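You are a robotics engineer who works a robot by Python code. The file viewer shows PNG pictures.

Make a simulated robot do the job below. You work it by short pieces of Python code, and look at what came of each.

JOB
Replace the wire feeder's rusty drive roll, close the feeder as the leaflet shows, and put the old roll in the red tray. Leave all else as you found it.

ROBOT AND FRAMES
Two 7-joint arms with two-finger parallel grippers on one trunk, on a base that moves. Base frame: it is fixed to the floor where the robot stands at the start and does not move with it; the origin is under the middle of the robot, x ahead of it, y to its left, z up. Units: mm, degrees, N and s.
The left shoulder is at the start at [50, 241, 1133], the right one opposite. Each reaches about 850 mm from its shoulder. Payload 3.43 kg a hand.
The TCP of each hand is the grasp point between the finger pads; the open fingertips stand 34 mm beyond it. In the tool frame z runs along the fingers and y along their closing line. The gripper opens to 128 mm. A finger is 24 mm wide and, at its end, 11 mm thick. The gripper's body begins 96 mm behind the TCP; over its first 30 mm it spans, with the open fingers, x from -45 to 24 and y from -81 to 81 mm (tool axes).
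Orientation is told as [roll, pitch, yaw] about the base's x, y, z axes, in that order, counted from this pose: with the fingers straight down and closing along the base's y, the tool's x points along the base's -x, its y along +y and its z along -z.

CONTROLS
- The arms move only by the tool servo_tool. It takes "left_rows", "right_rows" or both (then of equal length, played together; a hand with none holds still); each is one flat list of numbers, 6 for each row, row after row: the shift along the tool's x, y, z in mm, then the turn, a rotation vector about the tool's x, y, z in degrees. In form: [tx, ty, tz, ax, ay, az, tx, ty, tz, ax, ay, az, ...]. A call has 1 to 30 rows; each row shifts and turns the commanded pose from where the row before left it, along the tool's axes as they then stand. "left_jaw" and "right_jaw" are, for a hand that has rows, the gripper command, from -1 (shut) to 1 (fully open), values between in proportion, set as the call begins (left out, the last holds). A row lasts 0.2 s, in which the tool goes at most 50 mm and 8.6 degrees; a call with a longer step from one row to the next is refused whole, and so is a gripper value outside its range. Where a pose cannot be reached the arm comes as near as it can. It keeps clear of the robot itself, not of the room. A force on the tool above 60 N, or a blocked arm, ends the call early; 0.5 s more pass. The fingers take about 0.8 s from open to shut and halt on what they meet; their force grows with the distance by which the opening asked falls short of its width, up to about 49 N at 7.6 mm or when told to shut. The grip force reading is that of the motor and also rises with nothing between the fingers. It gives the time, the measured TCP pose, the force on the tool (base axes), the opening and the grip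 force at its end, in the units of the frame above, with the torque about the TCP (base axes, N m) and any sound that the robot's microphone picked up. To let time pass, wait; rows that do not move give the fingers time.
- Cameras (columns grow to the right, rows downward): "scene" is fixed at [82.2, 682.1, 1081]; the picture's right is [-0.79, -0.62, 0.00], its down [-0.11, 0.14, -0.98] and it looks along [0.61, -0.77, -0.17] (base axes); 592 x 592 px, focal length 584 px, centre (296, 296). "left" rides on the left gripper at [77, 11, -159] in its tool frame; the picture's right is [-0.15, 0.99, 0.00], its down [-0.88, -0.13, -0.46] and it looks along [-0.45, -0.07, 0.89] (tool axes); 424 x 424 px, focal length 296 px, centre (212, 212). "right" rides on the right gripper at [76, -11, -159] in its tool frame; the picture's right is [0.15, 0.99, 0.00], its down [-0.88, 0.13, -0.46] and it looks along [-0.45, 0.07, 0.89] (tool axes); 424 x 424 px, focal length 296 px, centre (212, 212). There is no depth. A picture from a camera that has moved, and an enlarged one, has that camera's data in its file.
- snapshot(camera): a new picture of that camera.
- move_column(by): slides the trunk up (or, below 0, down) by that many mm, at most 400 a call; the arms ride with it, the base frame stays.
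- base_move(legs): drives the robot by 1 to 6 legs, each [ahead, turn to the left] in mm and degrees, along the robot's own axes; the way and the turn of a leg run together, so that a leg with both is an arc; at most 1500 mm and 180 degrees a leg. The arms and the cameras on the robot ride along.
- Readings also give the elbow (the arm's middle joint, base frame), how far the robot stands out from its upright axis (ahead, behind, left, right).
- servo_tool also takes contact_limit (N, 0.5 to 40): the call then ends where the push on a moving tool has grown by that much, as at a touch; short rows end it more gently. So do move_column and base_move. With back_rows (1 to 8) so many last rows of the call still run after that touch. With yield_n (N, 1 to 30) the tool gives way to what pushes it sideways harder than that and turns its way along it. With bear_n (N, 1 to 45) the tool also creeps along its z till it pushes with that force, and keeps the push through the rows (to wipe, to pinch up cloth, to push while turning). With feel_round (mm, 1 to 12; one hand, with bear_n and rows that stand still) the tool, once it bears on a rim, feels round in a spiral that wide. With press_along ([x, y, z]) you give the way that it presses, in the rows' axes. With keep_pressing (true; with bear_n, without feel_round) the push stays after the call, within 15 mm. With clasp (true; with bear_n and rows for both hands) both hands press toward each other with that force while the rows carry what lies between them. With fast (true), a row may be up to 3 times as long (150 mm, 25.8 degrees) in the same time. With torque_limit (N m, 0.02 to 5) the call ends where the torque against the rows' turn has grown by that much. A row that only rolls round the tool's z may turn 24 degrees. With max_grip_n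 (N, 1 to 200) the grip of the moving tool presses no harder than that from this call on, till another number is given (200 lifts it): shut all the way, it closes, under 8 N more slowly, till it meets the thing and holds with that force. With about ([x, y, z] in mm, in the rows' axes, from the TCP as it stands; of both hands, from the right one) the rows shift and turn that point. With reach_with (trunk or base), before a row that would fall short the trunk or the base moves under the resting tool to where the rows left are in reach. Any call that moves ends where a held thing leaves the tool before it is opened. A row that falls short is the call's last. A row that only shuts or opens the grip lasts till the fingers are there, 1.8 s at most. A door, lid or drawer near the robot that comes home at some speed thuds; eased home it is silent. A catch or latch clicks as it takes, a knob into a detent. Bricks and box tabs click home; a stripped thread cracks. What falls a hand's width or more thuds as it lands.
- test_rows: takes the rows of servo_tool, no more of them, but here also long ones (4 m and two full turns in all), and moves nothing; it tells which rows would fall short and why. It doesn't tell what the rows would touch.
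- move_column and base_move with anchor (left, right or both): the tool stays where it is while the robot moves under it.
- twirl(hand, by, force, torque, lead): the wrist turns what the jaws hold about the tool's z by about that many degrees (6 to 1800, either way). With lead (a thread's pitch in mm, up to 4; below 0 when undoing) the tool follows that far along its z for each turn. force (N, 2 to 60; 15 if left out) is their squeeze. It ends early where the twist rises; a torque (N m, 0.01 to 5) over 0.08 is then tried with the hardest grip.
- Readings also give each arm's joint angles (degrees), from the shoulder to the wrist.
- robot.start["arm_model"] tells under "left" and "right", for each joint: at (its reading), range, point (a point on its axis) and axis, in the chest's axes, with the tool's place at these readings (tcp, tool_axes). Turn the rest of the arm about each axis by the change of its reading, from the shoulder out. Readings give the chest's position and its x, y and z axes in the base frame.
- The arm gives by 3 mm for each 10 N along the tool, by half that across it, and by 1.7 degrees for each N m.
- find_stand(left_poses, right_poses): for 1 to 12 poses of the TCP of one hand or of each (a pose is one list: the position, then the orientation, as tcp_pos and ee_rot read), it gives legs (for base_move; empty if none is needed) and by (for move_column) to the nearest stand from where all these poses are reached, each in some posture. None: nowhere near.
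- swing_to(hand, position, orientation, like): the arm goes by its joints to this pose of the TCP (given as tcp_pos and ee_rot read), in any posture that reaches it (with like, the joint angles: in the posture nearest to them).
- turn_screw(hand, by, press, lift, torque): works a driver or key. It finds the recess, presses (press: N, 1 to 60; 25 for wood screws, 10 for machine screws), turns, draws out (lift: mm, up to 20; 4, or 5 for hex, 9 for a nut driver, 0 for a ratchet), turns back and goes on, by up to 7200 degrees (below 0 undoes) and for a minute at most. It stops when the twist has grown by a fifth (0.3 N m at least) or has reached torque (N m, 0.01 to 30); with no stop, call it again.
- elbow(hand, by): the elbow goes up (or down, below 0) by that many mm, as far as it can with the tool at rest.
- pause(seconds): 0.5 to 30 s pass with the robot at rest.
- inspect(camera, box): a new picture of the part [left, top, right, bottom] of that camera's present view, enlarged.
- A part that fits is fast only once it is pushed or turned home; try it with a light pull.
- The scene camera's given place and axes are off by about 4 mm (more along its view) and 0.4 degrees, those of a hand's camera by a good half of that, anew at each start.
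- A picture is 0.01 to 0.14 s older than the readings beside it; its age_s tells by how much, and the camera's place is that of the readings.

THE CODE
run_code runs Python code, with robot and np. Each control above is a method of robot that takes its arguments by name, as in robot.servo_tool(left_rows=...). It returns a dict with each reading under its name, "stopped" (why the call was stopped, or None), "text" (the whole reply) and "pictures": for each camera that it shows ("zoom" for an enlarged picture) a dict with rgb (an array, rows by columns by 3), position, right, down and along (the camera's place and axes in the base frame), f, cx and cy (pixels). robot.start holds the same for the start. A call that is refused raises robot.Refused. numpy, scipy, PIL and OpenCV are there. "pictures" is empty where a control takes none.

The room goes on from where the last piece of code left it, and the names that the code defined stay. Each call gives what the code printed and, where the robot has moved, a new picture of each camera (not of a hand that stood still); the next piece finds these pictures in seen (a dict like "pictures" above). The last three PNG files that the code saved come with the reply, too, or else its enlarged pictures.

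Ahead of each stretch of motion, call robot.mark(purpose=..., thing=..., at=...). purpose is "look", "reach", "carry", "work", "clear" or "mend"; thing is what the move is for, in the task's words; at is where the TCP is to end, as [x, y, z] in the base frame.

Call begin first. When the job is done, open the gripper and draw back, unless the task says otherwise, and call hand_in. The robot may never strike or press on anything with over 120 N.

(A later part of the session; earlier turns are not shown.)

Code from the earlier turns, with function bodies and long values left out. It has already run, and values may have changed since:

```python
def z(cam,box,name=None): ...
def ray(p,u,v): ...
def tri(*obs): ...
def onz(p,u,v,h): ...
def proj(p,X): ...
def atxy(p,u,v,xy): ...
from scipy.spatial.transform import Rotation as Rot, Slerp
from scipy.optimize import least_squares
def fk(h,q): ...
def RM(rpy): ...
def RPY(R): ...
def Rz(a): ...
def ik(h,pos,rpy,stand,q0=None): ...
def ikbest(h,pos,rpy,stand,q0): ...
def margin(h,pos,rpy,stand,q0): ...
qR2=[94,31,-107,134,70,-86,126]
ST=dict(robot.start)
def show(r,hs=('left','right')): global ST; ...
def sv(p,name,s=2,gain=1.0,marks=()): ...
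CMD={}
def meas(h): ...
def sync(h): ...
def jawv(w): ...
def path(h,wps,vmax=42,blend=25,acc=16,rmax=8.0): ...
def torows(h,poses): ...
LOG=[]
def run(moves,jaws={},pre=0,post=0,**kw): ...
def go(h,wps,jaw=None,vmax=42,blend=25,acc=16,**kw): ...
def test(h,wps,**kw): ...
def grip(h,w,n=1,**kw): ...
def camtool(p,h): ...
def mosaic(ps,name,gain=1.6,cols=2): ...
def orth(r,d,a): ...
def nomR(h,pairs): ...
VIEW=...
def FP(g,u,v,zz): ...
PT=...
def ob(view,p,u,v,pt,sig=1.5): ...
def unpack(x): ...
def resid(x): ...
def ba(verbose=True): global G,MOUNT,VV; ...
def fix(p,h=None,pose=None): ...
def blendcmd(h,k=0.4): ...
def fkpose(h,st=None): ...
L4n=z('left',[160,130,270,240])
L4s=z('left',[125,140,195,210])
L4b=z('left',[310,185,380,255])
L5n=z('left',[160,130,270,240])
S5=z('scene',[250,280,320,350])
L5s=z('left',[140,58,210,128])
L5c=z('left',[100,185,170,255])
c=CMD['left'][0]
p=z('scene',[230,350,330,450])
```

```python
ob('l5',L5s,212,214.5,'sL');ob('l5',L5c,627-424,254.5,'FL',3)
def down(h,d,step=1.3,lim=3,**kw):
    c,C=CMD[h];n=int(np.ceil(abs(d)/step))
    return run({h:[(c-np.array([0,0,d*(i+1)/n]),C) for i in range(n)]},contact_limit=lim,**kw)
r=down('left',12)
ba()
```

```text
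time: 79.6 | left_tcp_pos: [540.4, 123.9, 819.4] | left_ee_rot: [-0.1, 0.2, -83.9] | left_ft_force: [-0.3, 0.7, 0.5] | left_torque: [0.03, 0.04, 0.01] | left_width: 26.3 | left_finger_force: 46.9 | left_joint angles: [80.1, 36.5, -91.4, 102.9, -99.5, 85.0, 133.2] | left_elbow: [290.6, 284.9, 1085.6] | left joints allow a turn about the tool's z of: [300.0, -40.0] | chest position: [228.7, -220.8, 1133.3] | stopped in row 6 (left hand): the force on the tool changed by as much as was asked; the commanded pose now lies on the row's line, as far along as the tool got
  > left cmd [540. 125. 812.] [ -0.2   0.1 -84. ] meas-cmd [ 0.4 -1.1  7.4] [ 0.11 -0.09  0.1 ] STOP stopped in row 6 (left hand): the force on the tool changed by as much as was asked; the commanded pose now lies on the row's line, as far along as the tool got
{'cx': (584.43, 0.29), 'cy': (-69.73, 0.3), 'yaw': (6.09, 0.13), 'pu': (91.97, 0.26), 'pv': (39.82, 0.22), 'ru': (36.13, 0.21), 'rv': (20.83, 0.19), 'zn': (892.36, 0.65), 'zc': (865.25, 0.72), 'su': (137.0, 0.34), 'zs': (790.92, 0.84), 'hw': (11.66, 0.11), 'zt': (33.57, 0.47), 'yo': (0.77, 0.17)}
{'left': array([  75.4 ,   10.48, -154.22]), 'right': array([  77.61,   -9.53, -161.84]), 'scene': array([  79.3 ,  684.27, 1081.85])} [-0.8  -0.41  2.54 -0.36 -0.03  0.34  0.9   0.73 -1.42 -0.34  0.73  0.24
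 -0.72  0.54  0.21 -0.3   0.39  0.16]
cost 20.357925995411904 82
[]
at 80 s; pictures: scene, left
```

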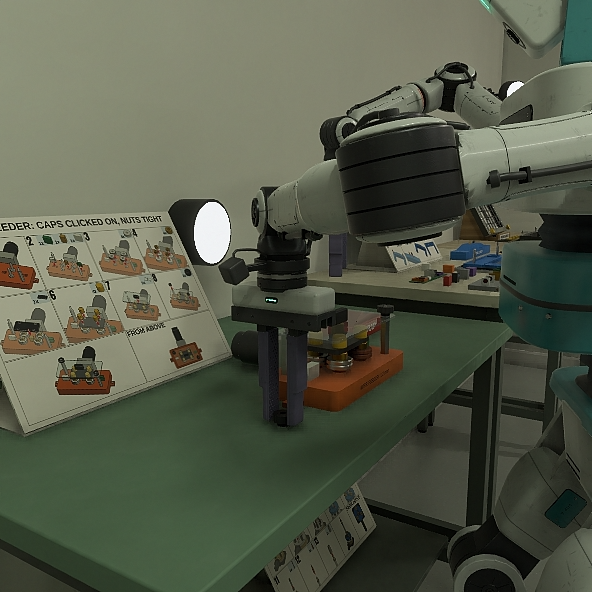

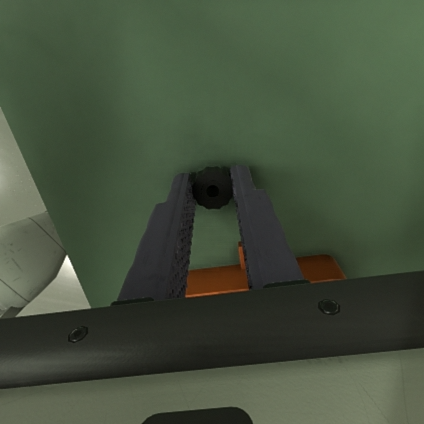

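```python
def run(moves,jaws={},pre=0,post=0,k=0.2,**kw):
    n=max(len(v) for v in moves.values());args={};full={}
    for h,ps in moves.items():
        ps=[CMD[h]]*pre+ps+[ps[-1]]*(n-len(ps)+post);full[h]=[CMD[h]]+ps
        args[h+'_rows']=torows(h,ps)
        if jaws.get(h) is not None: args[h+'_jaw']=jawv(jaws[h])
    r=robot.servo_tool(**args,**kw);show(r,tuple(moves))
    for h,ps in moves.items():
        CMD[h]=ps[-1];p,R=meas(h)
        if r['stopped']:
            best=None
            for (a,A),(b,B) in zip(full[h][:-1],full[h][1:]):
                t=np.clip((p-a)@(b-a)/((b-a)@(b-a)+1e-9),0,1);q=a+t*(b-a);e=np.linalg.norm(q-p)
                if best is None or e<best[0]: best=(e,q,A if t<.5 else B)
            CMD[h]=best[1:] if best[0]<4 else (p,R)
        print('  >',h,'cmd',CMD[h][0],RPY(CMD[h][1]),'meas-cmd',p-CMD[h][0],np.degrees(Rot.from_matrix(R@CMD[h][1].T).as_rotvec()),'fk-cmd',fkpose(h)[0]-CMD[h][0],'STOP' if r['stopped'] else '')
        LOG.append((h,CMD[h],(p,R),fkpose(h)))
        if np.linalg.norm(r[h+'_ft_force'])<3: blendcmd(h,k)
    return r
CMD['left']=(np.array([539.4,124.4,819.2]),RM([-.1,.2,-83.9]))
PARK={'nutL':CMD['left']}
robot.mark(purpose='clear',thing='left nut',at=[545,115,950])
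c=CMD['left'][0]
r=go('left',[(c+[0,0,50],),([545,115,950],-83.9)],jaw=46,pre=3)
stand=[228.7,-220.8,29.85,1133.3]
qa,e,el=ikbest('right',[720,-290,1020],[0,0,30],stand,ST['right_joint angles']);print(qa,e,el)
qb,e,el=ikbest('right',[554.5,-165.3,1020],[0,0,30],stand,qR2);print(qb,e,el)
print(ikbest('right',[554.5,-165.3,915],[0,0,30],stand,qR2))
C=np.array([stand[0],stand[1],stand[3]]);Rc=Rz(stand[2])
for t in np.linspace(0,1,9):
    a,R,pts=fk('right',qa+(qb-qa)*t);print(Rc@a+C,Rc@R[:,2],Rc@pts[3]+C,Rc@pts[5]+C)
```

```text
time: 82.3 | left_tcp_pos: [546.1, 113.7, 951.0] | left_ee_rot: [0.2, -0.3, -83.9] | left_ft_force: [0.1, -0.2, 0.5] | left_torque: [-0.04, 0.01, -0.03] | left_width: 46.2 | left_finger_force: 0.1 | left_joint angles: [91.8, 35.1, -82.4, 103.5, -86.6, 97.8, 134.9] | left_elbow: [301.1, 284.8, 1139.6] | left joints allow a turn about the tool's z of: [300.0, -40.0] | chest position: [228.8, -220.8, 1133.3]
  > left cmd [545. 115. 950.] [  0.    0.  -83.9] meas-cmd [ 1.1 -1.3  1. ] [-0.28 -0.23  0.  ] fk-cmd [ 0.49 -0.66  1.34] 
[-29.54 124.86  38.69 113.37 119.06 -81.9   41.15] 0.01137161138786695 [ 607.08 -566.76 1288.67]
[119.2   37.22 -94.12 125.59 116.82 -87.84  86.85] 0.008952485473065692 [ 674.15 -441.13 1258.36]
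(array([ 104.05,   36.92, -100.18,  130.85,   97.47,  -81.48,   92.23]), np.float64(0.015669774226188714), array([ 696.15, -427.18, 1192.92]))
[ 720.   -290.01 1020.  ] [ 0.  0. -1.] [ 607.08 -566.76 1288.67] [ 719.98 -290.03 1256.  ]
[ 728.79 -342.97 1027.88] [ 0.    0.12 -0.99] [ 569.25 -626.67 1259.85] [ 728.74 -371.82 1262.12]
[ 719.71 -355.59 1017.22] [-0.04  0.28 -0.96] [ 551.15 -661.64 1206.64] [ 729.58 -422.45 1243.34]
[ 701.62 -327.1  1004.95] [-0.12  0.43 -0.89] [ 558.99 -666.67 1148.21] [ 730.05 -428.88 1215.96]
[ 674.06 -272.64 1004.42] [-0.23  0.51 -0.83] [ 589.83 -643.   1105.04] [ 727.27 -393.12 1200.25]
[ 635.   -214.94 1015.06] [-0.32  0.49 -0.81] [ 632.45 -597.72 1093.  ] [ 710.61 -330.48 1206.45]
[ 590.64 -173.34 1025.23] [-0.34  0.37 -0.86] [ 670.74 -541.64 1118.77] [ 671.76 -261.71 1228.48]
[ 557.7  -156.93 1025.33] [-0.24  0.2  -0.95] [ 688.53 -486.32 1178.29] [ 614.17 -203.87 1249.61]
[ 554.5  -165.29 1020.  ] [-0. -0. -1.] [ 674.15 -441.13 1258.36] [ 554.48 -165.33 1256.  ]
at 82 s; pictures: scene, left
```

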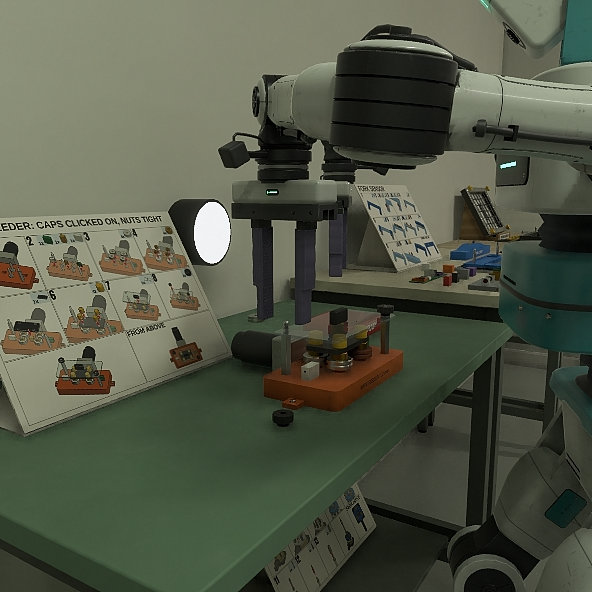

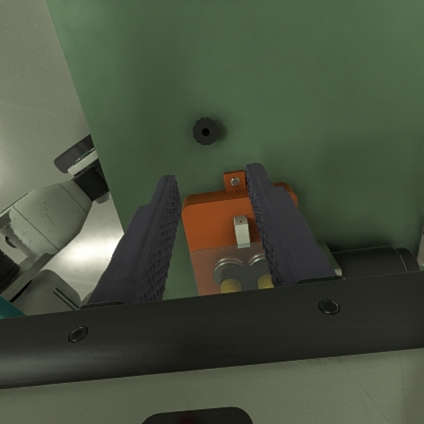

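```python
robot.mark(purpose='reach',thing='right nut',at=[554.5,-165.3,915.5])
r=go('right',[([725,-284,1000],30)],jaw=52)
VIEW['r2']=('right',)+CMD['right']
R2=robot.snapshot(camera='right')['pictures']['right']
R2b=z('right',[50,220,120,290]);FR52a=z('right',[125,148,195,218]);FR52b=z('right',[215,160,285,230]);R2s=z('right',[300,50,370,120])
mosaic([R2b,R2s,FR52a,FR52b],'a');sv(R2,'b',1.5,1.3)
r=show(robot.swing_to(hand='right',position=[554.5,-165.3,995],orientation=[0,0,30],like=[114,37,-95,127,110,-86,88]),('right',))
sync('right')
```

```text
time: 83.5 | right_tcp_pos: [726.2, -285.7, 999.4] | right_ee_rot: [0.0, -0.3, 29.9] | right_ft_force: [-0.6, 0.9, -0.5] | right_torque: [0.03, -0.01, -0.02] | right_width: 51.7 | right_finger_force: 0.1 | right_joint angles: [-26.9, 130.3, 29.6, 113.3, 121.8, -73.5, 38.4] | right_elbow: [600.5, -547.5, 1311.6] | right joints allow a turn about the tool's z of: [140.0, -220.0] | chest position: [228.8, -220.8, 1133.3]
  > right cmd [ 725. -284. 1000.] [ 0.  0. 30.] meas-cmd [ 1.2 -1.7 -0.6] [ 0.15 -0.26 -0.1 ] fk-cmd [ 1.36 -1.58  0.76] 
Traceback (most recent call last):
  File "code27", line 8, in <module>
    r=show(robot.swing_to(hand='right',position=[554.5,-165.3,995],orientation=[0,0,30],like=[114,37,-95,127,110,-86,88]),('right',))
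           ~~~~~~~~~~~~~~^^^^^^^^^^^^^^^^^^^^^^^^^^^^^^^^^^^^^^^^^^^^^^^^^^^^^^^^^^^^^^^^^^^^^^^^^^^^^^^^^^^^^^^^^^^^^^^^
Refused: it found no way there; nothing moved
at 84 s; pictures: scene, right, a.png, b.png
```

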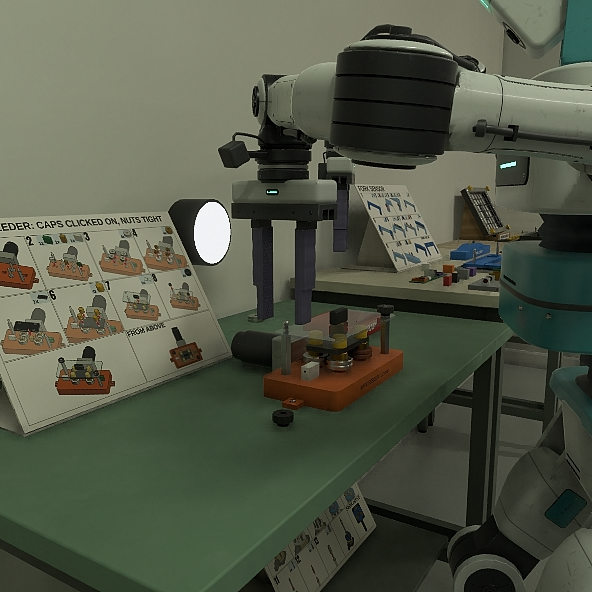

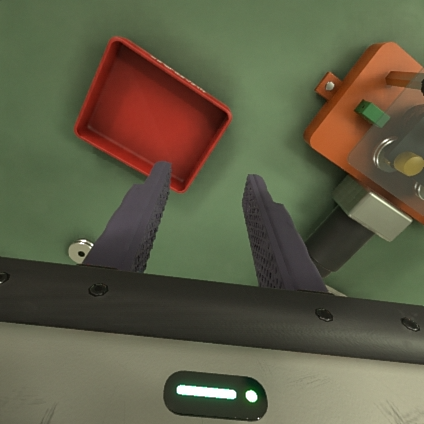

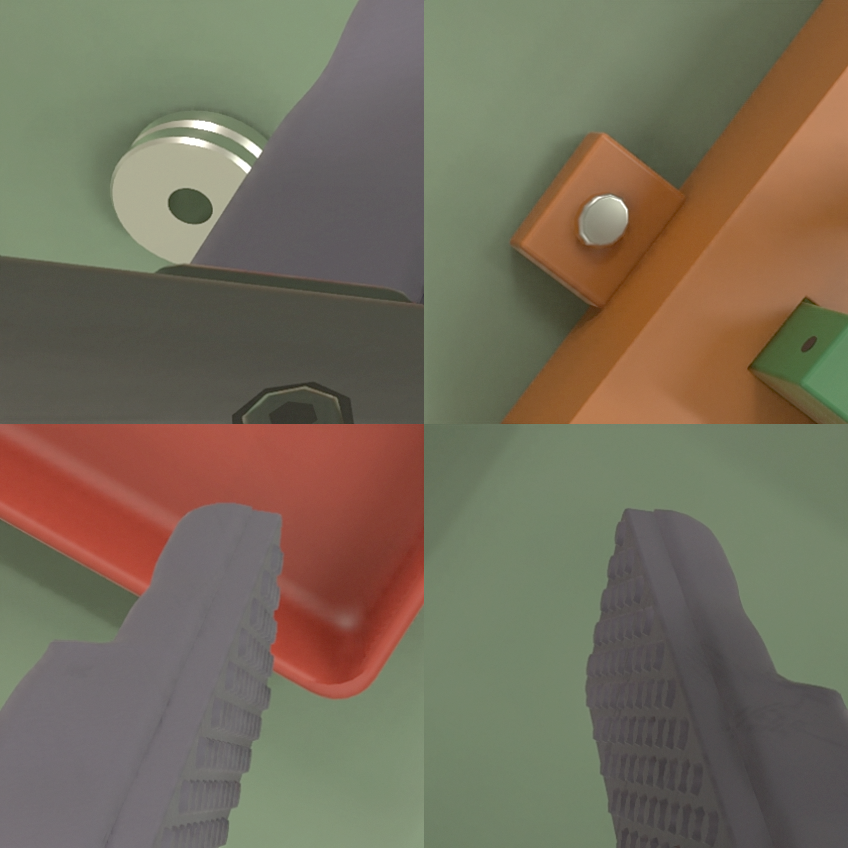

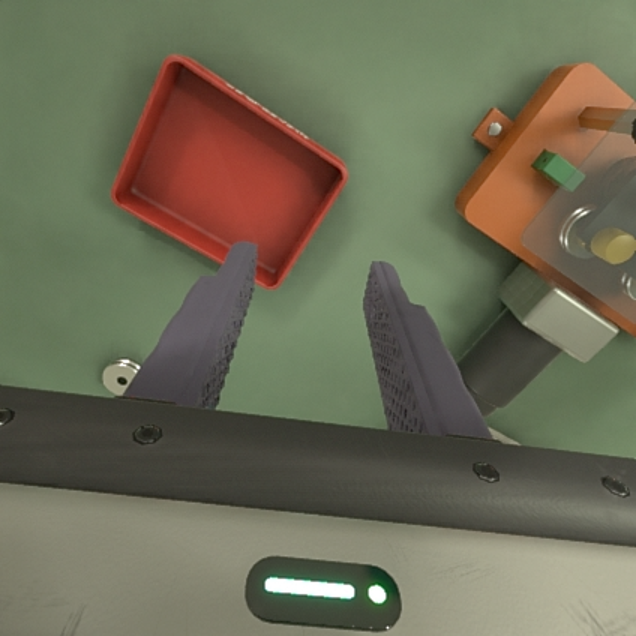

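```python
ob('r2',R2s,604-424,220,'sR');ob('r2',FR52a,281,514-424,('pad','r2',1,-1,51.8),2);ob('r2',FR52b,626-424,509-424,('pad','r2',1,1,51.8),2)
ba()
print('new roll',onz(fix(R2b,'r2'),190,206,795),tri((fix(R2b,'r2'),190,206),(fix(S5),51,297.5)))
for tgt in (([554.5,-165.3,995],30),([554.5,-165.3,916],30),([554.5,-165.3,916],120),([567,-108,850],6)):
    print(tgt);test('right',[tgt])
print('left');test('left',[([554.5,-165.3,950],-120)])
```

```text
{'cx': (584.37, 0.29), 'cy': (-69.83, 0.28), 'yaw': (6.08, 0.13), 'pu': (92.06, 0.25), 'pv': (39.84, 0.22), 'ru': (36.17, 0.2), 'rv': (20.85, 0.19), 'zn': (892.41, 0.64), 'zc': (865.29, 0.71), 'su': (137.14, 0.32), 'zs': (790.95, 0.83), 'hw': (11.67, 0.1), 'zt': (33.59, 0.47), 'yo': (0.86, 0.15)}
{'left': array([  75.53,   10.5 , -154.49]), 'right': array([  77.87,   -9.27, -161.88]), 'scene': array([  79.31,  684.68, 1081.93])} [-0.73 -0.4   2.41 -0.39 -0.03  0.37  1.03  0.86 -1.44 -0.52  0.48  0.19
 -0.72  0.65  0.23 -0.3   0.44  0.16]
cost 21.579171940455137 88
[]
new roll [ 988.22 -322.49  795.  ] (array([ 989.11, -322.62,  793.49]), [0.38, 0.38])
([554.5, -165.3, 995], 30)
every row is in reach
([554.5, -165.3, 916], 30)
every row is in reach
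([554.5, -165.3, 916], 120)
every row is in reach
([567, -108, 850], 6)
right hand would fall short: row 7, 8, 9 (row 7: joint 1, 2 at its end (1 is at the shoulder); short by 28.0 mm and 2.0 degrees; another posture of the arm reaches the last pose; with reach_with the robot looks for a place from which the rows are in reach)
left
every row is in reach
at 84 s; pictures: scene
```

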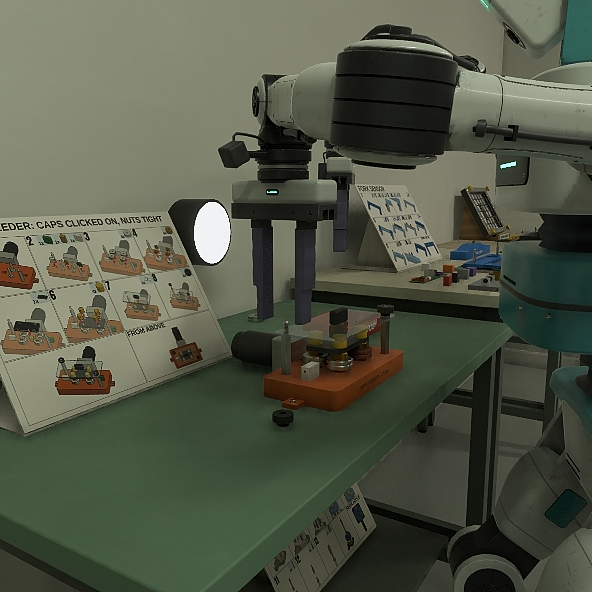

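```python
qa=np.array(ST['right_joint angles'])
cands=[]
for yaw in (30,70):
  for q1 in (60,75,90,105,120):
    q,e=ik('right',[554.5,-165.3,995],[0,0,yaw],stand,[q1,37,-90,127,q1,-86,88])
    tl=0;zmin=1e9;ezmin=1e9
    for t in np.linspace(0,1,21):
        a,R,pts=fk('right',qa+(q-qa)*t);tl=max(tl,np.degrees(np.arccos(-R[2,2].clip(-1,1))));zmin=min(zmin,a[2]+C[2]);ezmin=min(ezmin,pts[3][2]+C[2])
    print(yaw,q.round(0),round(e,1),'tilt',round(tl),'zmin',round(zmin),'elbow',(Rc@pts[3]+C).round(0),round(ezmin))
    cands.append((yaw,q))
print(margin('right',[554.5,-165.3,915],[0,0,90],stand,qa))
```

```text
30 [  89.   34.  -68.  128.  103. -107.   95.] 0.0 tilt 28 zmin 960 elbow [ 703. -409. 1137.] 1057
30 [  95.   36.  -74.  128.  105. -102.   94.] 0.0 tilt 29 zmin 965 elbow [ 701. -419. 1164.] 1069
30 [102.  37. -81. 128. 108. -97.  92.] 0.0 tilt 31 zmin 971 elbow [ 697. -427. 1191.] 1080
30 [109.  37. -89. 128. 110. -91.  90.] 0.0 tilt 33 zmin 976 elbow [ 689. -434. 1219.] 1088
30 [116.  37. -96. 128. 113. -86.  88.] 0.0 tilt 36 zmin 982 elbow [ 679. -438. 1247.] 1096
70 [  87.   33.  -65.  128.  102. -110.   56.] 0.0 tilt 27 zmin 957 elbow [ 703. -405. 1126.] 1052
70 [  93.   35.  -72.  128.  104. -104.   54.] 0.0 tilt 29 zmin 963 elbow [ 702. -415. 1152.] 1064
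70 [ 99.  37. -78. 128. 106. -99.  53.] 0.0 tilt 30 zmin 968 elbow [ 699. -424. 1178.] 1075
70 [105.  37. -85. 128. 109. -94.  51.] 0.0 tilt 32 zmin 974 elbow [ 693. -431. 1204.] 1084
70 [112.  37. -92. 128. 111. -89.  49.] 0.0 tilt 35 zmin 979 elbow [ 686. -436. 1230.] 1091
-3
at 84 s; pictures: none, as the robot has not moved
```

```python
done=False
for i in (1,6,7,0,5):
    yaw,q=cands[i]
    try:
        r=show(robot.swing_to(hand='right',position=[554.5,-165.3,995],orientation=[0,0,yaw],like=[float(x) for x in q]),('right',));done=True;sync('right');break
    except robot.Refused as e: print(i,e)
```

```text
time: 88.2 | right_tcp_pos: [554.4, -164.2, 995.1] | right_ee_rot: [-0.1, 0.2, 30.1] | right_ft_force: [-0.1, 0.1, 0.2] | right_torque: [0.02, -0.01, 0.02] | right_width: 51.7 | right_finger_force: 0.1 | right_joint angles: [97.4, 36.2, -76.3, 127.3, 106.1, -100.6, 93.1] | right_elbow: [701.0, -423.1, 1170.3] | chest position: [228.8, -220.8, 1133.7]
at 88 s; pictures: scene, right
```

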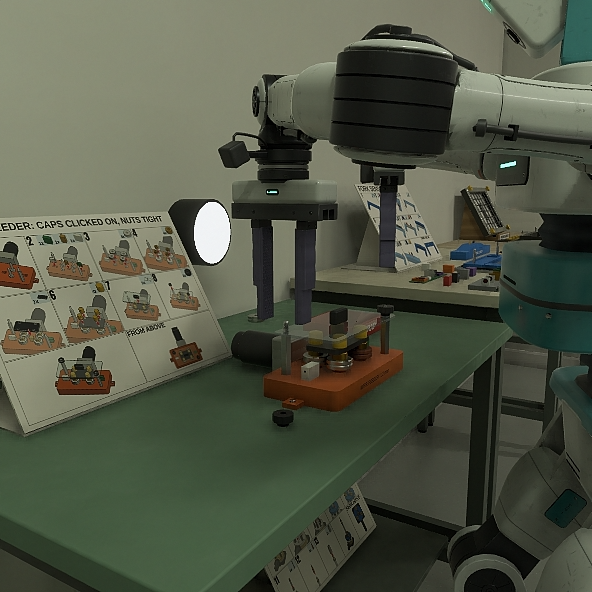

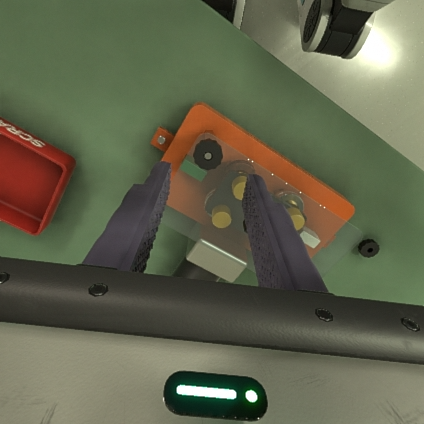

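```python
CMD['right']=(np.array([554.5,-165.3,995]),RM([0,0,30]));blendcmd('right',.3)
VIEW['r3']=('right',)+CMD['right']
def zat(cam,X,size=70,pose=None):
    base=dict(f=583.9,cx=296.,cy=296.) if cam=='scene' else dict(f=295.5,cx=212.,cy=212.)
    q=fix(base,cam,pose or CMD.get(cam));u,v=proj(q,X);N=2*base['cx']
    l=int(np.clip(round(u-size/2),0,N-size));t=int(np.clip(round(v-size/2),0,N-size))
    return fix(z(cam,[l,t,l+size,t+size]),cam,pose or CMD.get(cam))
R3=[zat('right',PT[n](G),50) for n in ('nutR','sR','BR','FL')]
mosaic(R3,'a');print([proj(p,PT[n](G)) for p,n in zip(R3,('nutR','sR','BR','FL'))])
S6=zat('scene',[554,-165,930],80);sv(S6,'b',1,1.5)
```

```text
[array([213.07, 208.63]), array([210.86, 216.23]), array([210.04, 213.73]), array([207.88, 211.39])]
at 88 s; pictures: a.png, b.png
```

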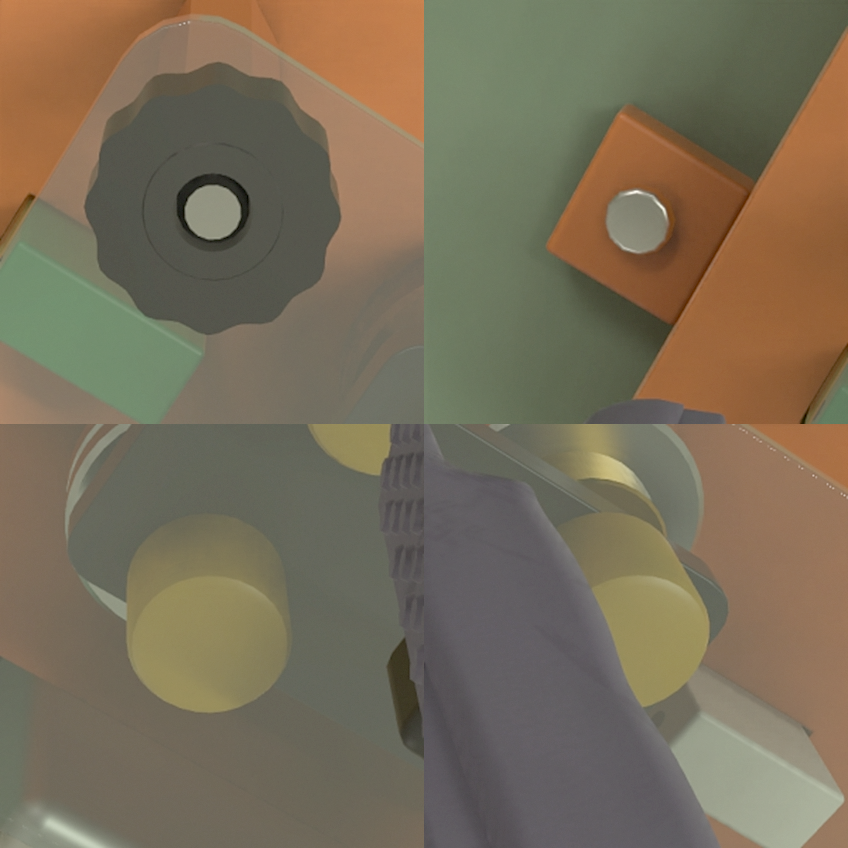

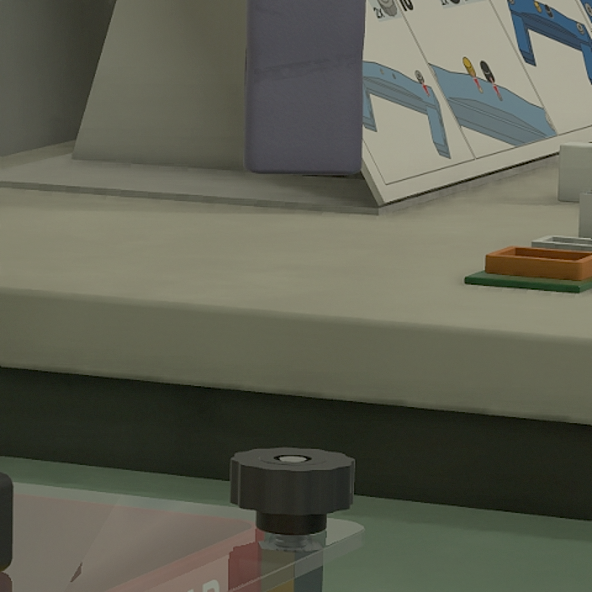

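```python
ob('r3',R3[0],212.5,212,'nutR');ob('r3',R3[1],637.5-424,221.5,'sR');ob('r3',R3[2],209,642-424,'BR',3);ob('scene',S6,292.5,459,'nutR')
ob('scene',S6,304,175,('tool','r3',lambda g:np.array([0,25.9+9,34.])),3)
ba()
CMD['right']=VV['r3'][1:];n=PT['nutR'](G);print(n,CMD['right'][0])
r=go('right',[([n[0],n[1],914.8],30)],vmax=30,acc=12)
p=zat('right',n,110);sv(p,'a',1.5,1.5,[n]);S7=zat('scene',n,70);sv(S7,'b',1,1.5)
```

```text
{'cx': (584.43, 0.25), 'cy': (-69.83, 0.24), 'yaw': (6.08, 0.12), 'pu': (92.08, 0.21), 'pv': (39.83, 0.19), 'ru': (36.18, 0.19), 'rv': (20.88, 0.18), 'zn': (892.1, 0.53), 'zc': (865.07, 0.61), 'su': (137.09, 0.3), 'zs': (790.69, 0.74), 'hw': (11.67, 0.1), 'zt': (33.75, 0.43), 'yo': (0.86, 0.15)}
{'left': array([  75.53,   10.49, -154.28]), 'right': array([  77.72,   -9.01, -161.84]), 'scene': array([  79.72,  684.16, 1081.55])} [-0.73 -0.4   2.51 -0.4  -0.02  0.34  0.96  0.99 -1.42 -0.29  0.24  0.21
 -0.62  0.51  0.14 -0.3   0.43  0.14]
cost 22.817933792172536 98
[]
[ 554.58 -165.61  892.1 ] [ 554.23 -165.12  995.16]
time: 89.6 | right_tcp_pos: [554.9, -168.2, 914.0] | right_ee_rot: [0.0, -0.3, 30.1] | right_ft_force: [-0.9, -0.1, -0.4] | right_torque: [0.01, 0.04, 0.0] | right_width: 51.7 | right_finger_force: 0.1 | right_joint angles: [87.9, 37.8, -84.2, 131.2, 91.6, -94.6, 93.1] | right_elbow: [700.2, -429.1, 1128.7] | right joints allow a turn about the tool's z of: [80.0, -260.0] | chest position: [228.7, -220.8, 1133.7]
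  > right cmd [ 554.58 -165.61  914.8 ] [ 0.  0. 30.] meas-cmd [ 0.32 -2.59 -0.8 ] [ 0.15 -0.26  0.1 ] fk-cmd [ 0.72 -1.64 -0.45]
at 90 s; pictures: scene, right, a.png, b.png
```

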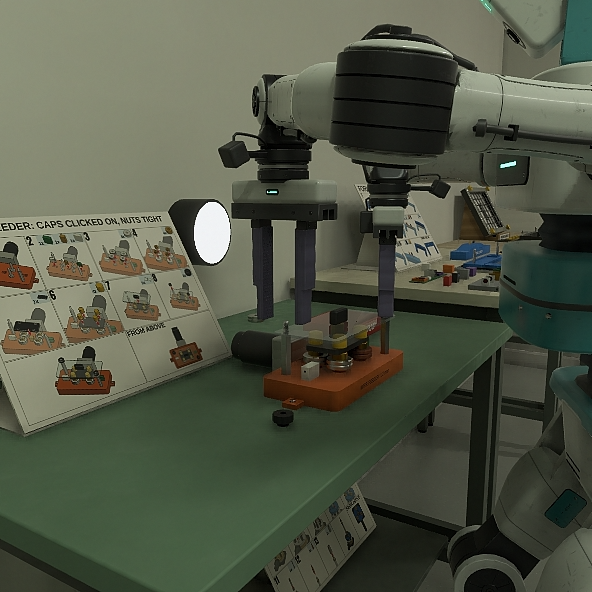

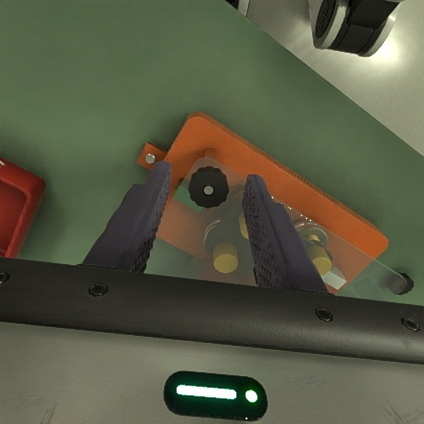

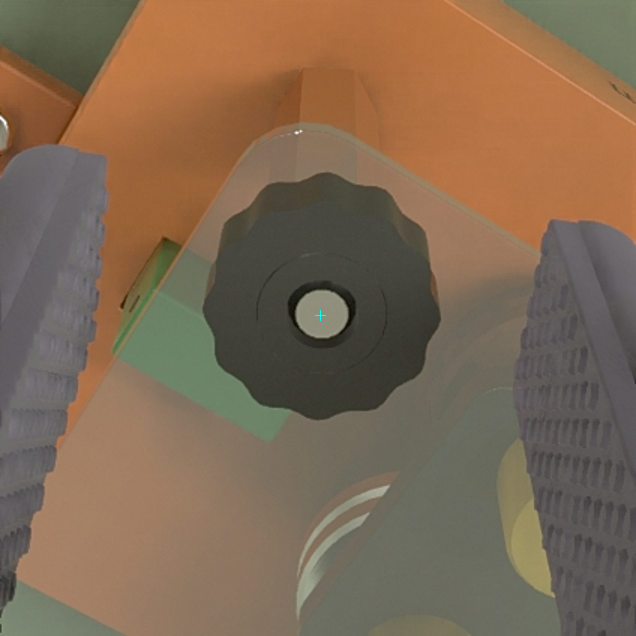

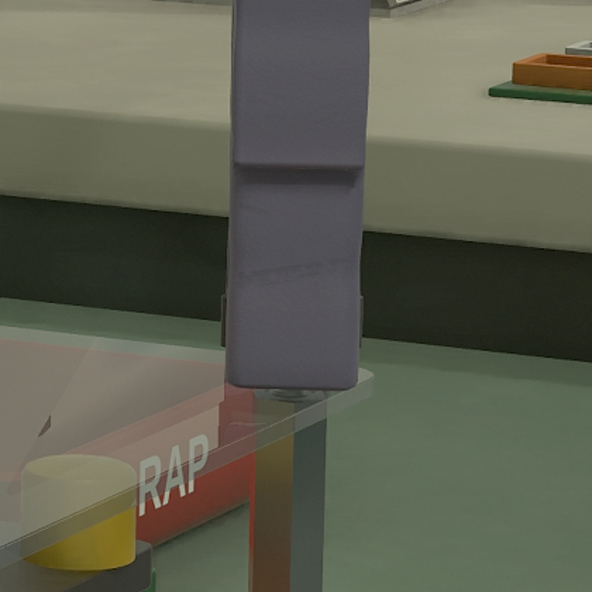

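```python
VIEW['r4']=('right',)+CMD['right'];ob('r4',p,322/1.5,314/1.5,'nutR')
R4=[zat('right',PT[n_](G),50) for n_ in ('sR','BR')];mosaic(R4,'c')
robot.mark(purpose='work',thing='right nut',at=[554.6,-165.6,925])
r=show(robot.twirl(hand='right',by=-1800,force=20,torque=1.0,lead=-1.25),('right',))
sync('right');print(fkpose('right'))
p=zat('right',n,110);sv(p,'a',1.5,1.5,[n]);S7=zat('scene',n,70);sv(S7,'b',1,1.5)
```

```text
time: 145.6 | right_tcp_pos: [555.5, -165.9, 926.3] | right_ee_rot: [-0.4, -0.1, -89.3] | right_ft_force: [0.1, -0.8, -0.2] | right_torque: [0.01, 0.02, 0.0] | right_width: 27.0 | right_finger_force: 17.9 | right_joint angles: [82.6, 36.8, -75.9, 130.7, 92.2, -101.0, -147.5] | right_elbow: [699.5, -423.8, 1100.9] | chest position: [229.3, -220.3, 1132.0] | fingers rolled: -1500.0 | strokes: 9 | stopped: it has come off its thread and is still held
(array([ 555.34, -166.78,  926.06]), array([ -0.43,  -0.07, -89.21]))
at 146 s; pictures: scene, right, c.png, a.png, b.png
```

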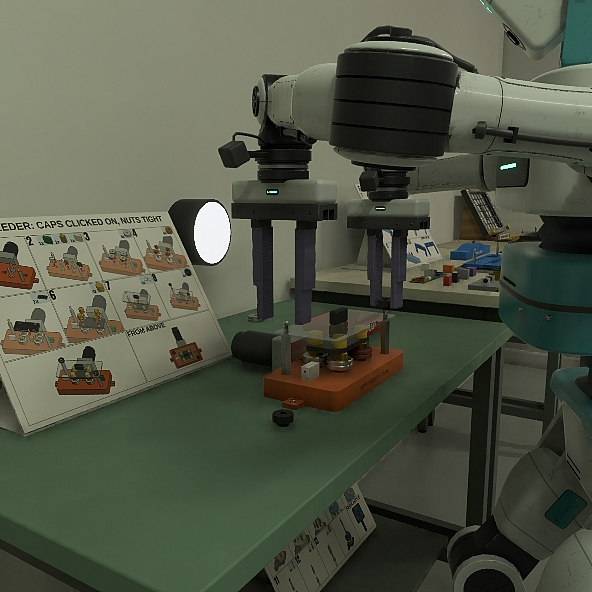

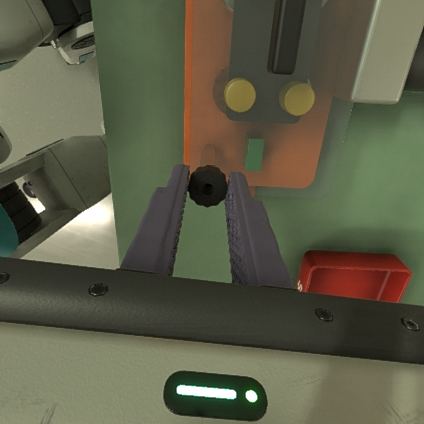

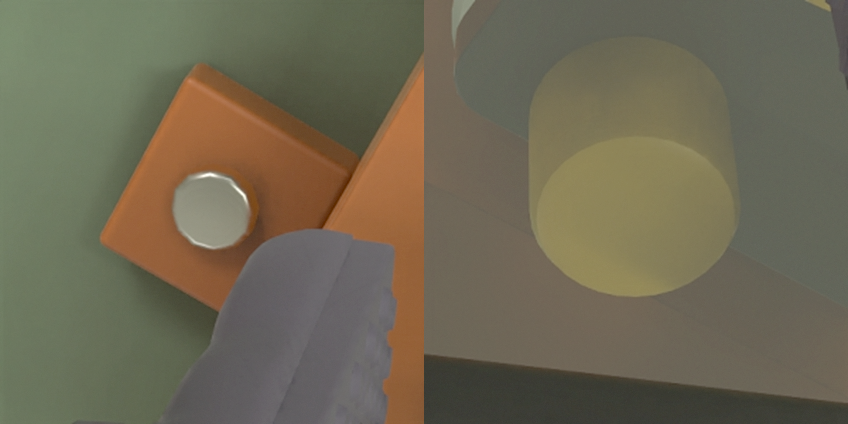

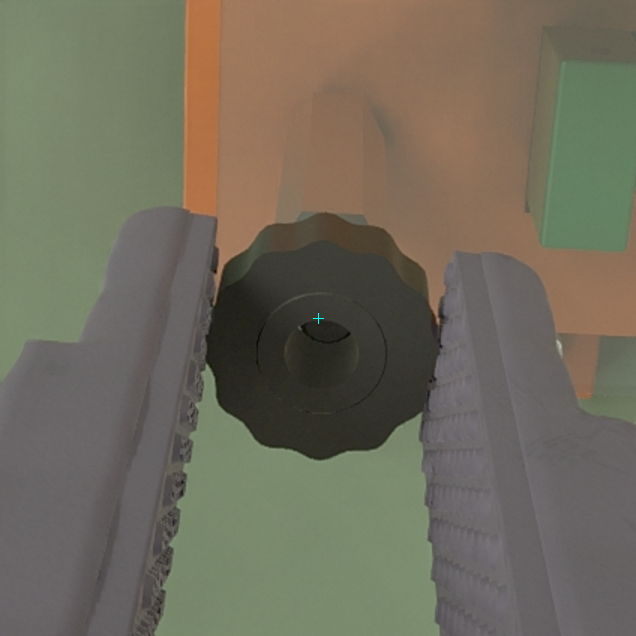

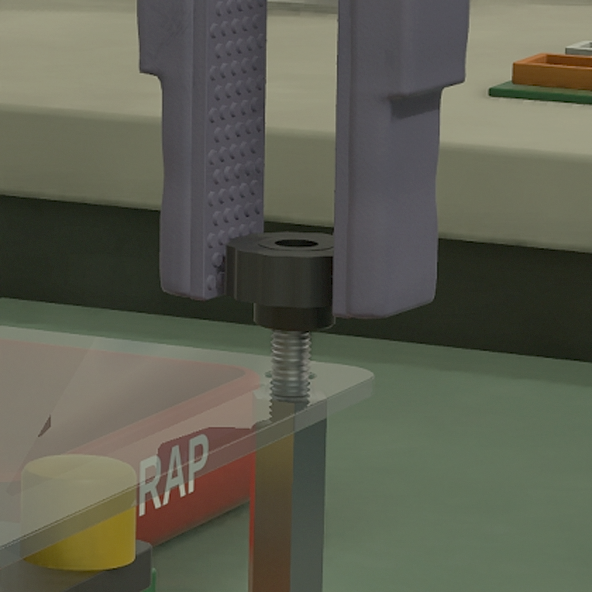

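```python
ob('r4',R4[0],211.5,210.5,'sR');ob('r4',R4[1],636-424,215.5,'BR',3)
VIEW['r5']=('right',)+CMD['right'];NUTR_OFF=CMD['right'];NUTR_IMG=p
R5=[zat('right',PT[n_](G),60) for n_ in ('FR','BR')]+[z('right',[225,0,335,110]),z('right',[210,110,300,200])];mosaic(R5,'c')
R2f=fix(R2,'r2');TR=[onz(R2f,u/1.5,v/1.5,816) for u,v in ((175,53),(349,168),(272,291),(110,198))];print(TR,np.mean(TR,0))
robot.mark(purpose='carry',thing='right nut',at=[650,-320,819])
c=CMD['right'][0]
r=go('right',[(c+[0,0,26],),([600,-240,945],[-.2,0,-140]),([650,-320,880],[0,0,160]),([650,-320,823],[0,0,140])],blend=16,acc=12)
r=down('right',10)
```

```text
[array([ 704.66, -418.87,  816.  ]), array([ 688.62, -279.74,  816.  ]), array([ 805.84, -266.29,  816.  ]), array([ 819.69, -409.56,  816.  ])] [ 754.7  -343.61  816.  ]
time: 150.3 | right_tcp_pos: [649.9, -319.3, 822.3] | right_ee_rot: [0.0, -0.2, 140.2] | right_ft_force: [-0.3, 0.9, -0.4] | right_torque: [-0.01, 0.0, -0.02] | right_width: 26.4 | right_finger_force: 46.7 | right_joint angles: [70.6, 75.7, -85.5, 132.7, 76.9, -82.7, -52.8] | right_elbow: [621.3, -615.2, 1100.3] | right joints allow a turn about the tool's z of: [220.0, -120.0] | chest position: [229.3, -220.2, 1132.0]
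  > right cmd [ 650. -320.  823.] [  0.   0. 140.] meas-cmd [-0.1  0.7 -0.7] [0.13 0.15 0.2 ] fk-cmd [0.37 0.85 0.33] 
time: 151.8 | right_tcp_pos: [649.3, -319.5, 818.7] | right_ee_rot: [0.0, -0.2, 140.2] | right_ft_force: [-1.1, -0.4, 0.1] | right_torque: [0.03, 0.04, 0.0] | right_width: 26.4 | right_finger_force: 47.1 | right_joint angles: [70.1, 75.7, -85.7, 132.6, 76.3, -82.2, -52.8] | right_elbow: [621.3, -615.2, 1100.3] | right joints allow a turn about the tool's z of: [220.0, -120.0] | chest position: [229.3, -220.3, 1132.0] | stopped in row 5 (right hand): the force on the tool changed by as much as was asked; the commanded pose now lies on the row's line, as far along as the tool got
  > right cmd [ 649.98 -319.86  818.7 ] [  0.    -0.04 140.04] meas-cmd [-0.68  0.36 -0.  ] [0.1  0.12 0.16] fk-cmd [0.32 0.38 1.33] STOP
at 152 s; pictures: scene, right, c.png
```

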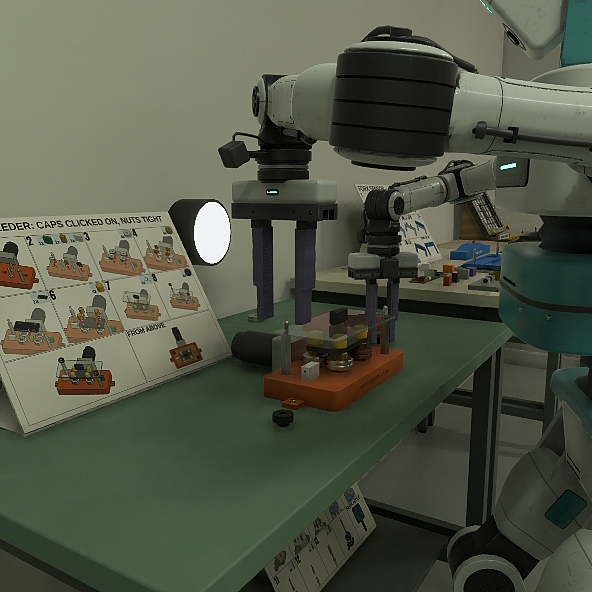

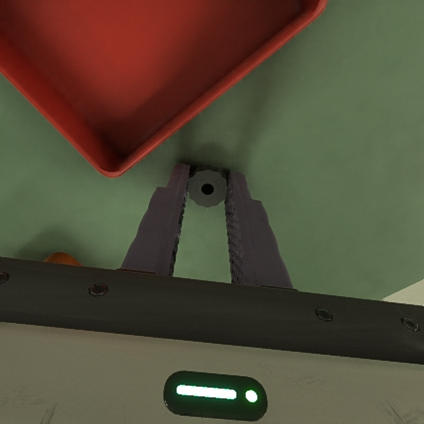

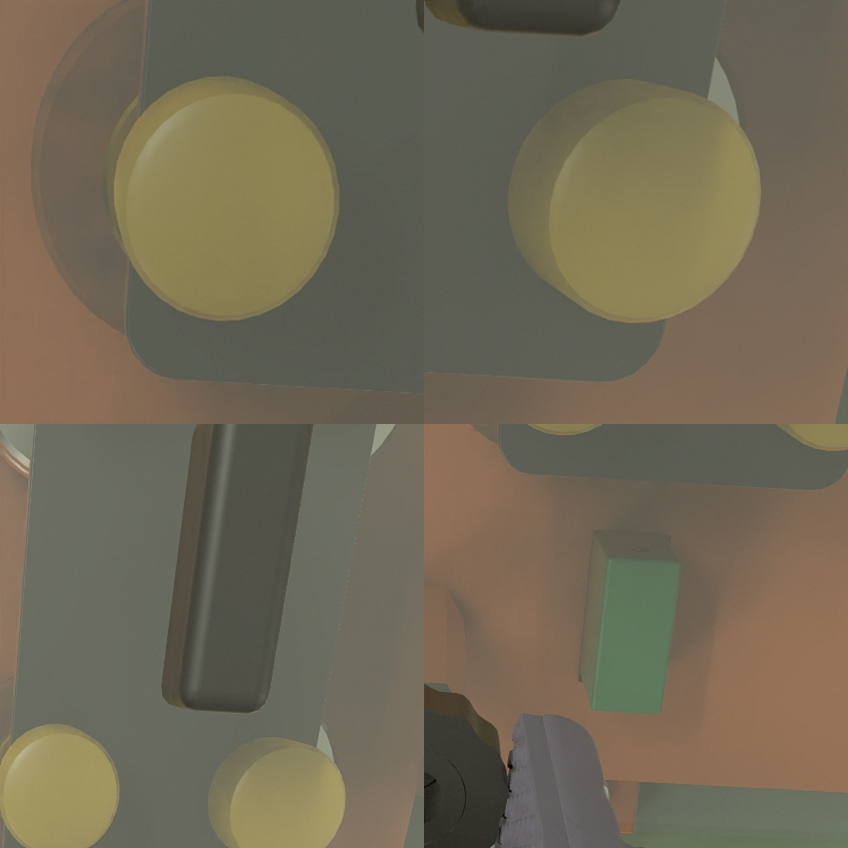

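```python
ob('r5',R5[0],231,206,'FR',3);ob('r5',R5[1],655-424,208,'BR',3);ba()
PARK['nutR']=CMD['right']
robot.mark(purpose='clear',thing='right nut',at=[660,-330,920])
c=CMD['right'][0]
r=go('right',[(c+[0,0,45],),([660,-330,920],100)],jaw=44,pre=3)
K=FP(G,0,0,897)
robot.mark(purpose='reach',thing='cover',at=[K[0],K[1],915])
r=go('left',[([K[0],K[1],950],G['yaw']-90)],jaw=40)
def circ(c,r,n=36):
    t=np.linspace(0,2*np.pi,n,endpoint=False);return np.array(c)+np.c_[r*np.cos(t),r*np.sin(t),0*t]
def rect(u0,u1,v0,v1,zz,g=None,n=12):
    g=g or G;t=np.linspace(0,1,n)
    return np.array([FP(g,u0+(u1-u0)*s,v,zz) for s in t for v in (v0,v1)]+[FP(g,u,v0+(v1-v0)*s,zz) for s in t for u in (u0,u1)])
p=zat('left',K,130);sv(p,'a',1.5,1.5,[rect(-22,22,-6,6,897)]+[circ(PT[n_](G),10) for n_ in('FL','BL','FR','BR')])
p2=zat('left',PT['nutL'](G),70);sv(p2,'c',1,1.5,[PT['nutL'](G)])
S7=zat('scene',K,70);sv(S7,'b',1,1.5,[rect(-22,22,-6,6,897),rect(-22,22,-6,6,877.5)])
```

```text
{'cx': (584.67, 0.2), 'cy': (-69.75, 0.19), 'yaw': (6.15, 0.11), 'pu': (92.01, 0.19), 'pv': (39.89, 0.18), 'ru': (36.12, 0.17), 'rv': (20.9, 0.14), 'zn': (892.04, 0.52), 'zc': (865.18, 0.59), 'su': (137.03, 0.27), 'zs': (790.48, 0.71), 'hw': (11.63, 0.1), 'zt': (33.7, 0.43), 'yo': (0.78, 0.14)}
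{'left': array([  75.38,   10.43, -154.17]), 'right': array([  77.81,   -9.09, -161.32]), 'scene': array([  79.11,  683.96, 1081.46])} [-0.81 -0.43  2.57 -0.32  0.03  0.24  1.    0.96 -1.16 -0.65  0.25  0.03
 -0.77  0.47  0.11 -0.28  0.31  0.14]
cost 27.82745781798907 108
[]
time: 155.0 | right_tcp_pos: [659.4, -329.7, 920.5] | right_ee_rot: [0.0, 0.0, 99.9] | right_ft_force: [0.0, 0.2, 0.5] | right_torque: [0.0, 0.02, 0.0] | right_width: 44.5 | right_finger_force: 0.1 | right_joint angles: [80.1, 78.6, -73.6, 133.4, 93.2, -96.3, -15.2] | right_elbow: [612.0, -626.5, 1122.5] | right joints allow a turn about the tool's z of: [180.0, -150.0] | chest position: [229.3, -220.3, 1132.0]
  > right cmd [ 660. -330.  920.] [  0.   0. 100.] meas-cmd [-0.6  0.3  0.5] [ 0.  -0.  -0.1] fk-cmd [-0.52 -0.51  1.3 ] 
time: 156.9 | left_tcp_pos: [585.9, -68.5, 950.6] | left_ee_rot: [0.1, -0.1, -83.7] | left_ft_force: [-1.3, -0.7, 0.1] | left_torque: [-0.03, -0.02, -0.02] | left_width: 40.6 | left_finger_force: 0.1 | left_joint angles: [93.2, 5.7, -83.4, 94.3, -86.4, 96.5, 155.3] | left_elbow: [415.1, 178.6, 1151.3] | left joints allow a turn about the tool's z of: [320.0, -20.0] | chest position: [229.3, -220.2, 1132.0]
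  > left cmd [584.67 -69.75 950.  ] [  0.     0.   -83.85] meas-cmd [1.23 1.25 0.6 ] [-0.09 -0.11  0.15] fk-cmd [1.63 1.67 1.57]
at 157 s; pictures: scene, right, left, a.png, c.png, b.png
```

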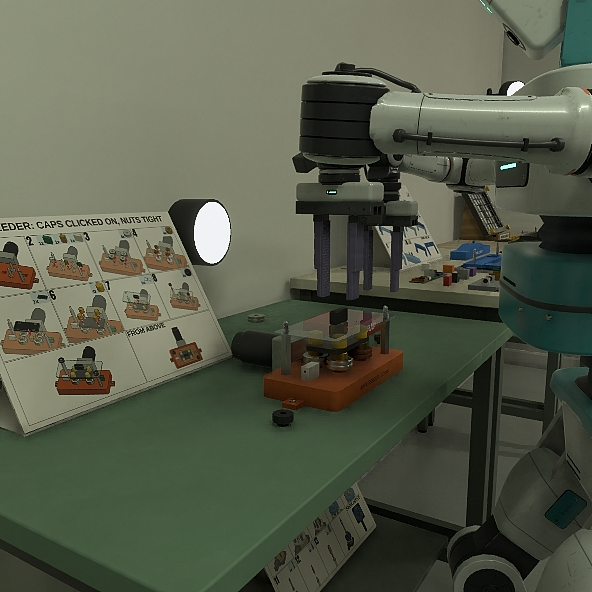

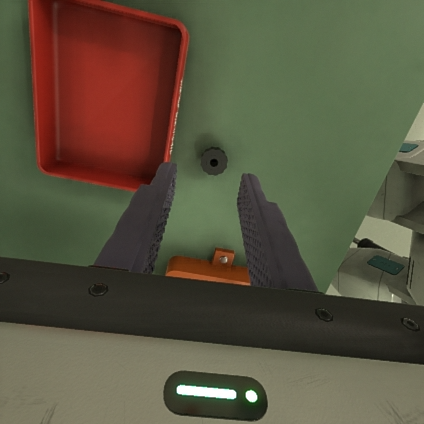

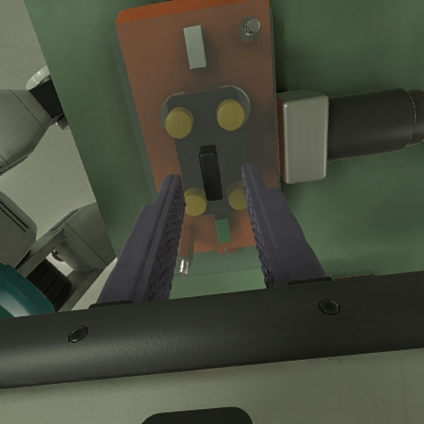

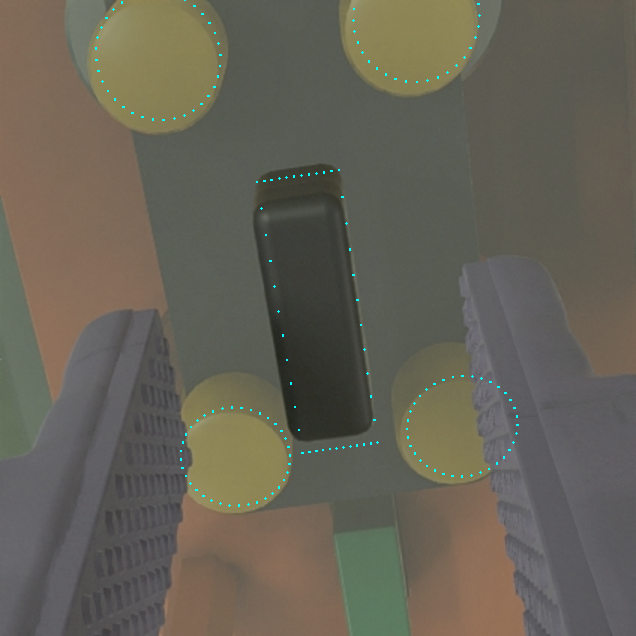

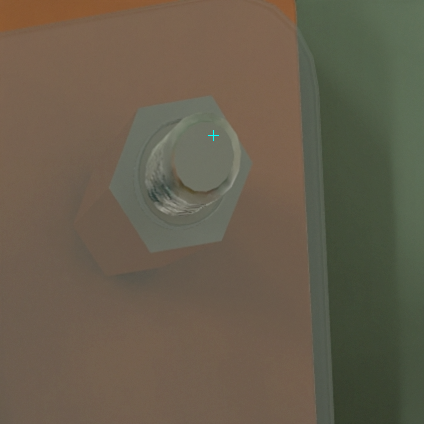

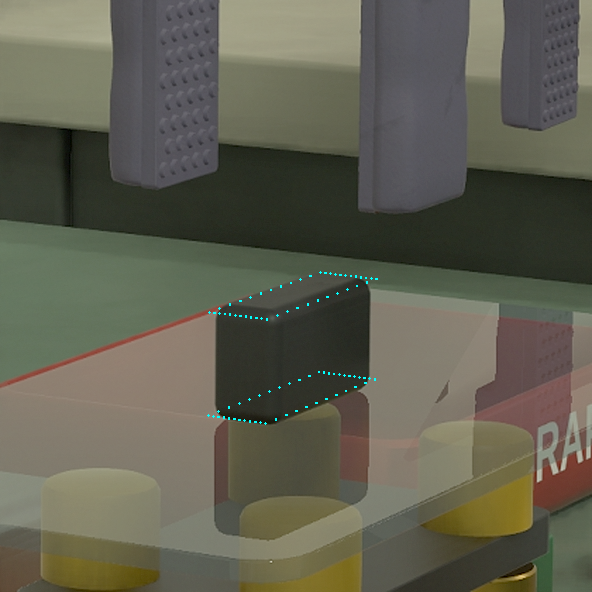

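```python
def relocate(h,obs,apply=True):
    pm,Rm=meas(h);pc,Rc0=CMD[h];p0=(pm+pc)/2;R0_=Rot.from_matrix([Rm,Rm,Rc0]).mean().as_matrix()
    def pose(x): return p0+x[:3]*.8,R0_@Rot.from_rotvec(np.radians(x[3:]*.08)).as_matrix()
    def f(x):
        out=[]
        for p,u,v,X in obs:
            out+=list((proj(fix(p,h,pose(x)),X)-[u,v])/p['f']/0.0008)
        return np.r_[out,x]
    s=least_squares(f,np.zeros(6));P=pose(s.x)
    print('relocated',P[0],RPY(P[1]),'d',P[0]-pc,'res',s.fun[:-6])
    if apply: CMD[h]=P
    return P
relocate('left',[(p2,202,162,PT['nutL'](G)),(p,155/1.5,70/1.5,PT['FL'](G)),(p,235/1.5,461/1.5,PT['FR'](G))])
YAW=G['yaw'];K=FP(G,0,0,897)
r=go('left',[([K[0],K[1],914.8],YAW-90)],vmax=20,acc=10)
r=grip('left',0,max_grip_n=40)
COVER_ON=CMD['left'];COVER_MEAS=meas('left')
CV0=robot.snapshot(camera='left')['pictures']['left']
CV1=zat('left',K,130);CV2=zat('left',PT['nutR'](G)-[0,0,8],50);CV3=zat('left',PT['nutL'](G)-[0,0,8],70)
mosaic([CV0,CV1,CV2,CV3],'a')
```

```text
relocated [585.59 -67.42 952.03] [  0.06  -0.07 -83.86] d [0.67 2.08 1.91] res [ 0.73 -0.1   0.73 -1.55 -1.87  1.69]
time: 158.0 | left_tcp_pos: [584.3, -73.0, 913.1] | left_ee_rot: [0.1, -0.2, -83.9] | left_ft_force: [0.7, 0.3, -1.1] | left_torque: [0.0, 0.01, -0.01] | left_width: 40.6 | left_finger_force: 0.0 | left_joint angles: [89.8, 5.7, -86.5, 95.5, -90.0, 93.2, 156.0] | left_elbow: [419.7, 178.5, 1130.7] | left joints allow a turn about the tool's z of: [320.0, -10.0] | chest position: [229.3, -220.3, 1132.0]
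  > left cmd [584.67 -69.75 914.8 ] [  0.     0.   -83.85] meas-cmd [-0.37 -3.25 -1.7 ] [-0.19 -0.12 -0.05] fk-cmd [-0.04 -2.35 -0.46] 
time: 159.8 | left_tcp_pos: [584.4, -72.9, 913.1] | left_ee_rot: [0.1, -0.2, -83.9] | left_ft_force: [0.7, -0.3, 0.1] | left_mean force: [0.1, 0.12, 0.06] | left_torque: [0.01, 0.01, 0.02] | left_width: 13.3 | left_finger_force: 32.3 | left_joint angles: [89.8, 5.7, -86.5, 95.5, -90.0, 93.2, 156.0] | left_elbow: [419.7, 178.5, 1130.7] | left joints allow a turn about the tool's z of: [320.0, -10.0] | chest position: [229.3, -220.3, 1132.0]
  > left cmd [584.6  -70.4  914.46] [  0.02  -0.04 -83.86] meas-cmd [-0.2  -2.5  -1.36] [-0.15 -0.1  -0.04] fk-cmd [ 0.03 -1.7  -0.12]
at 160 s; pictures: scene, left, a.png
```

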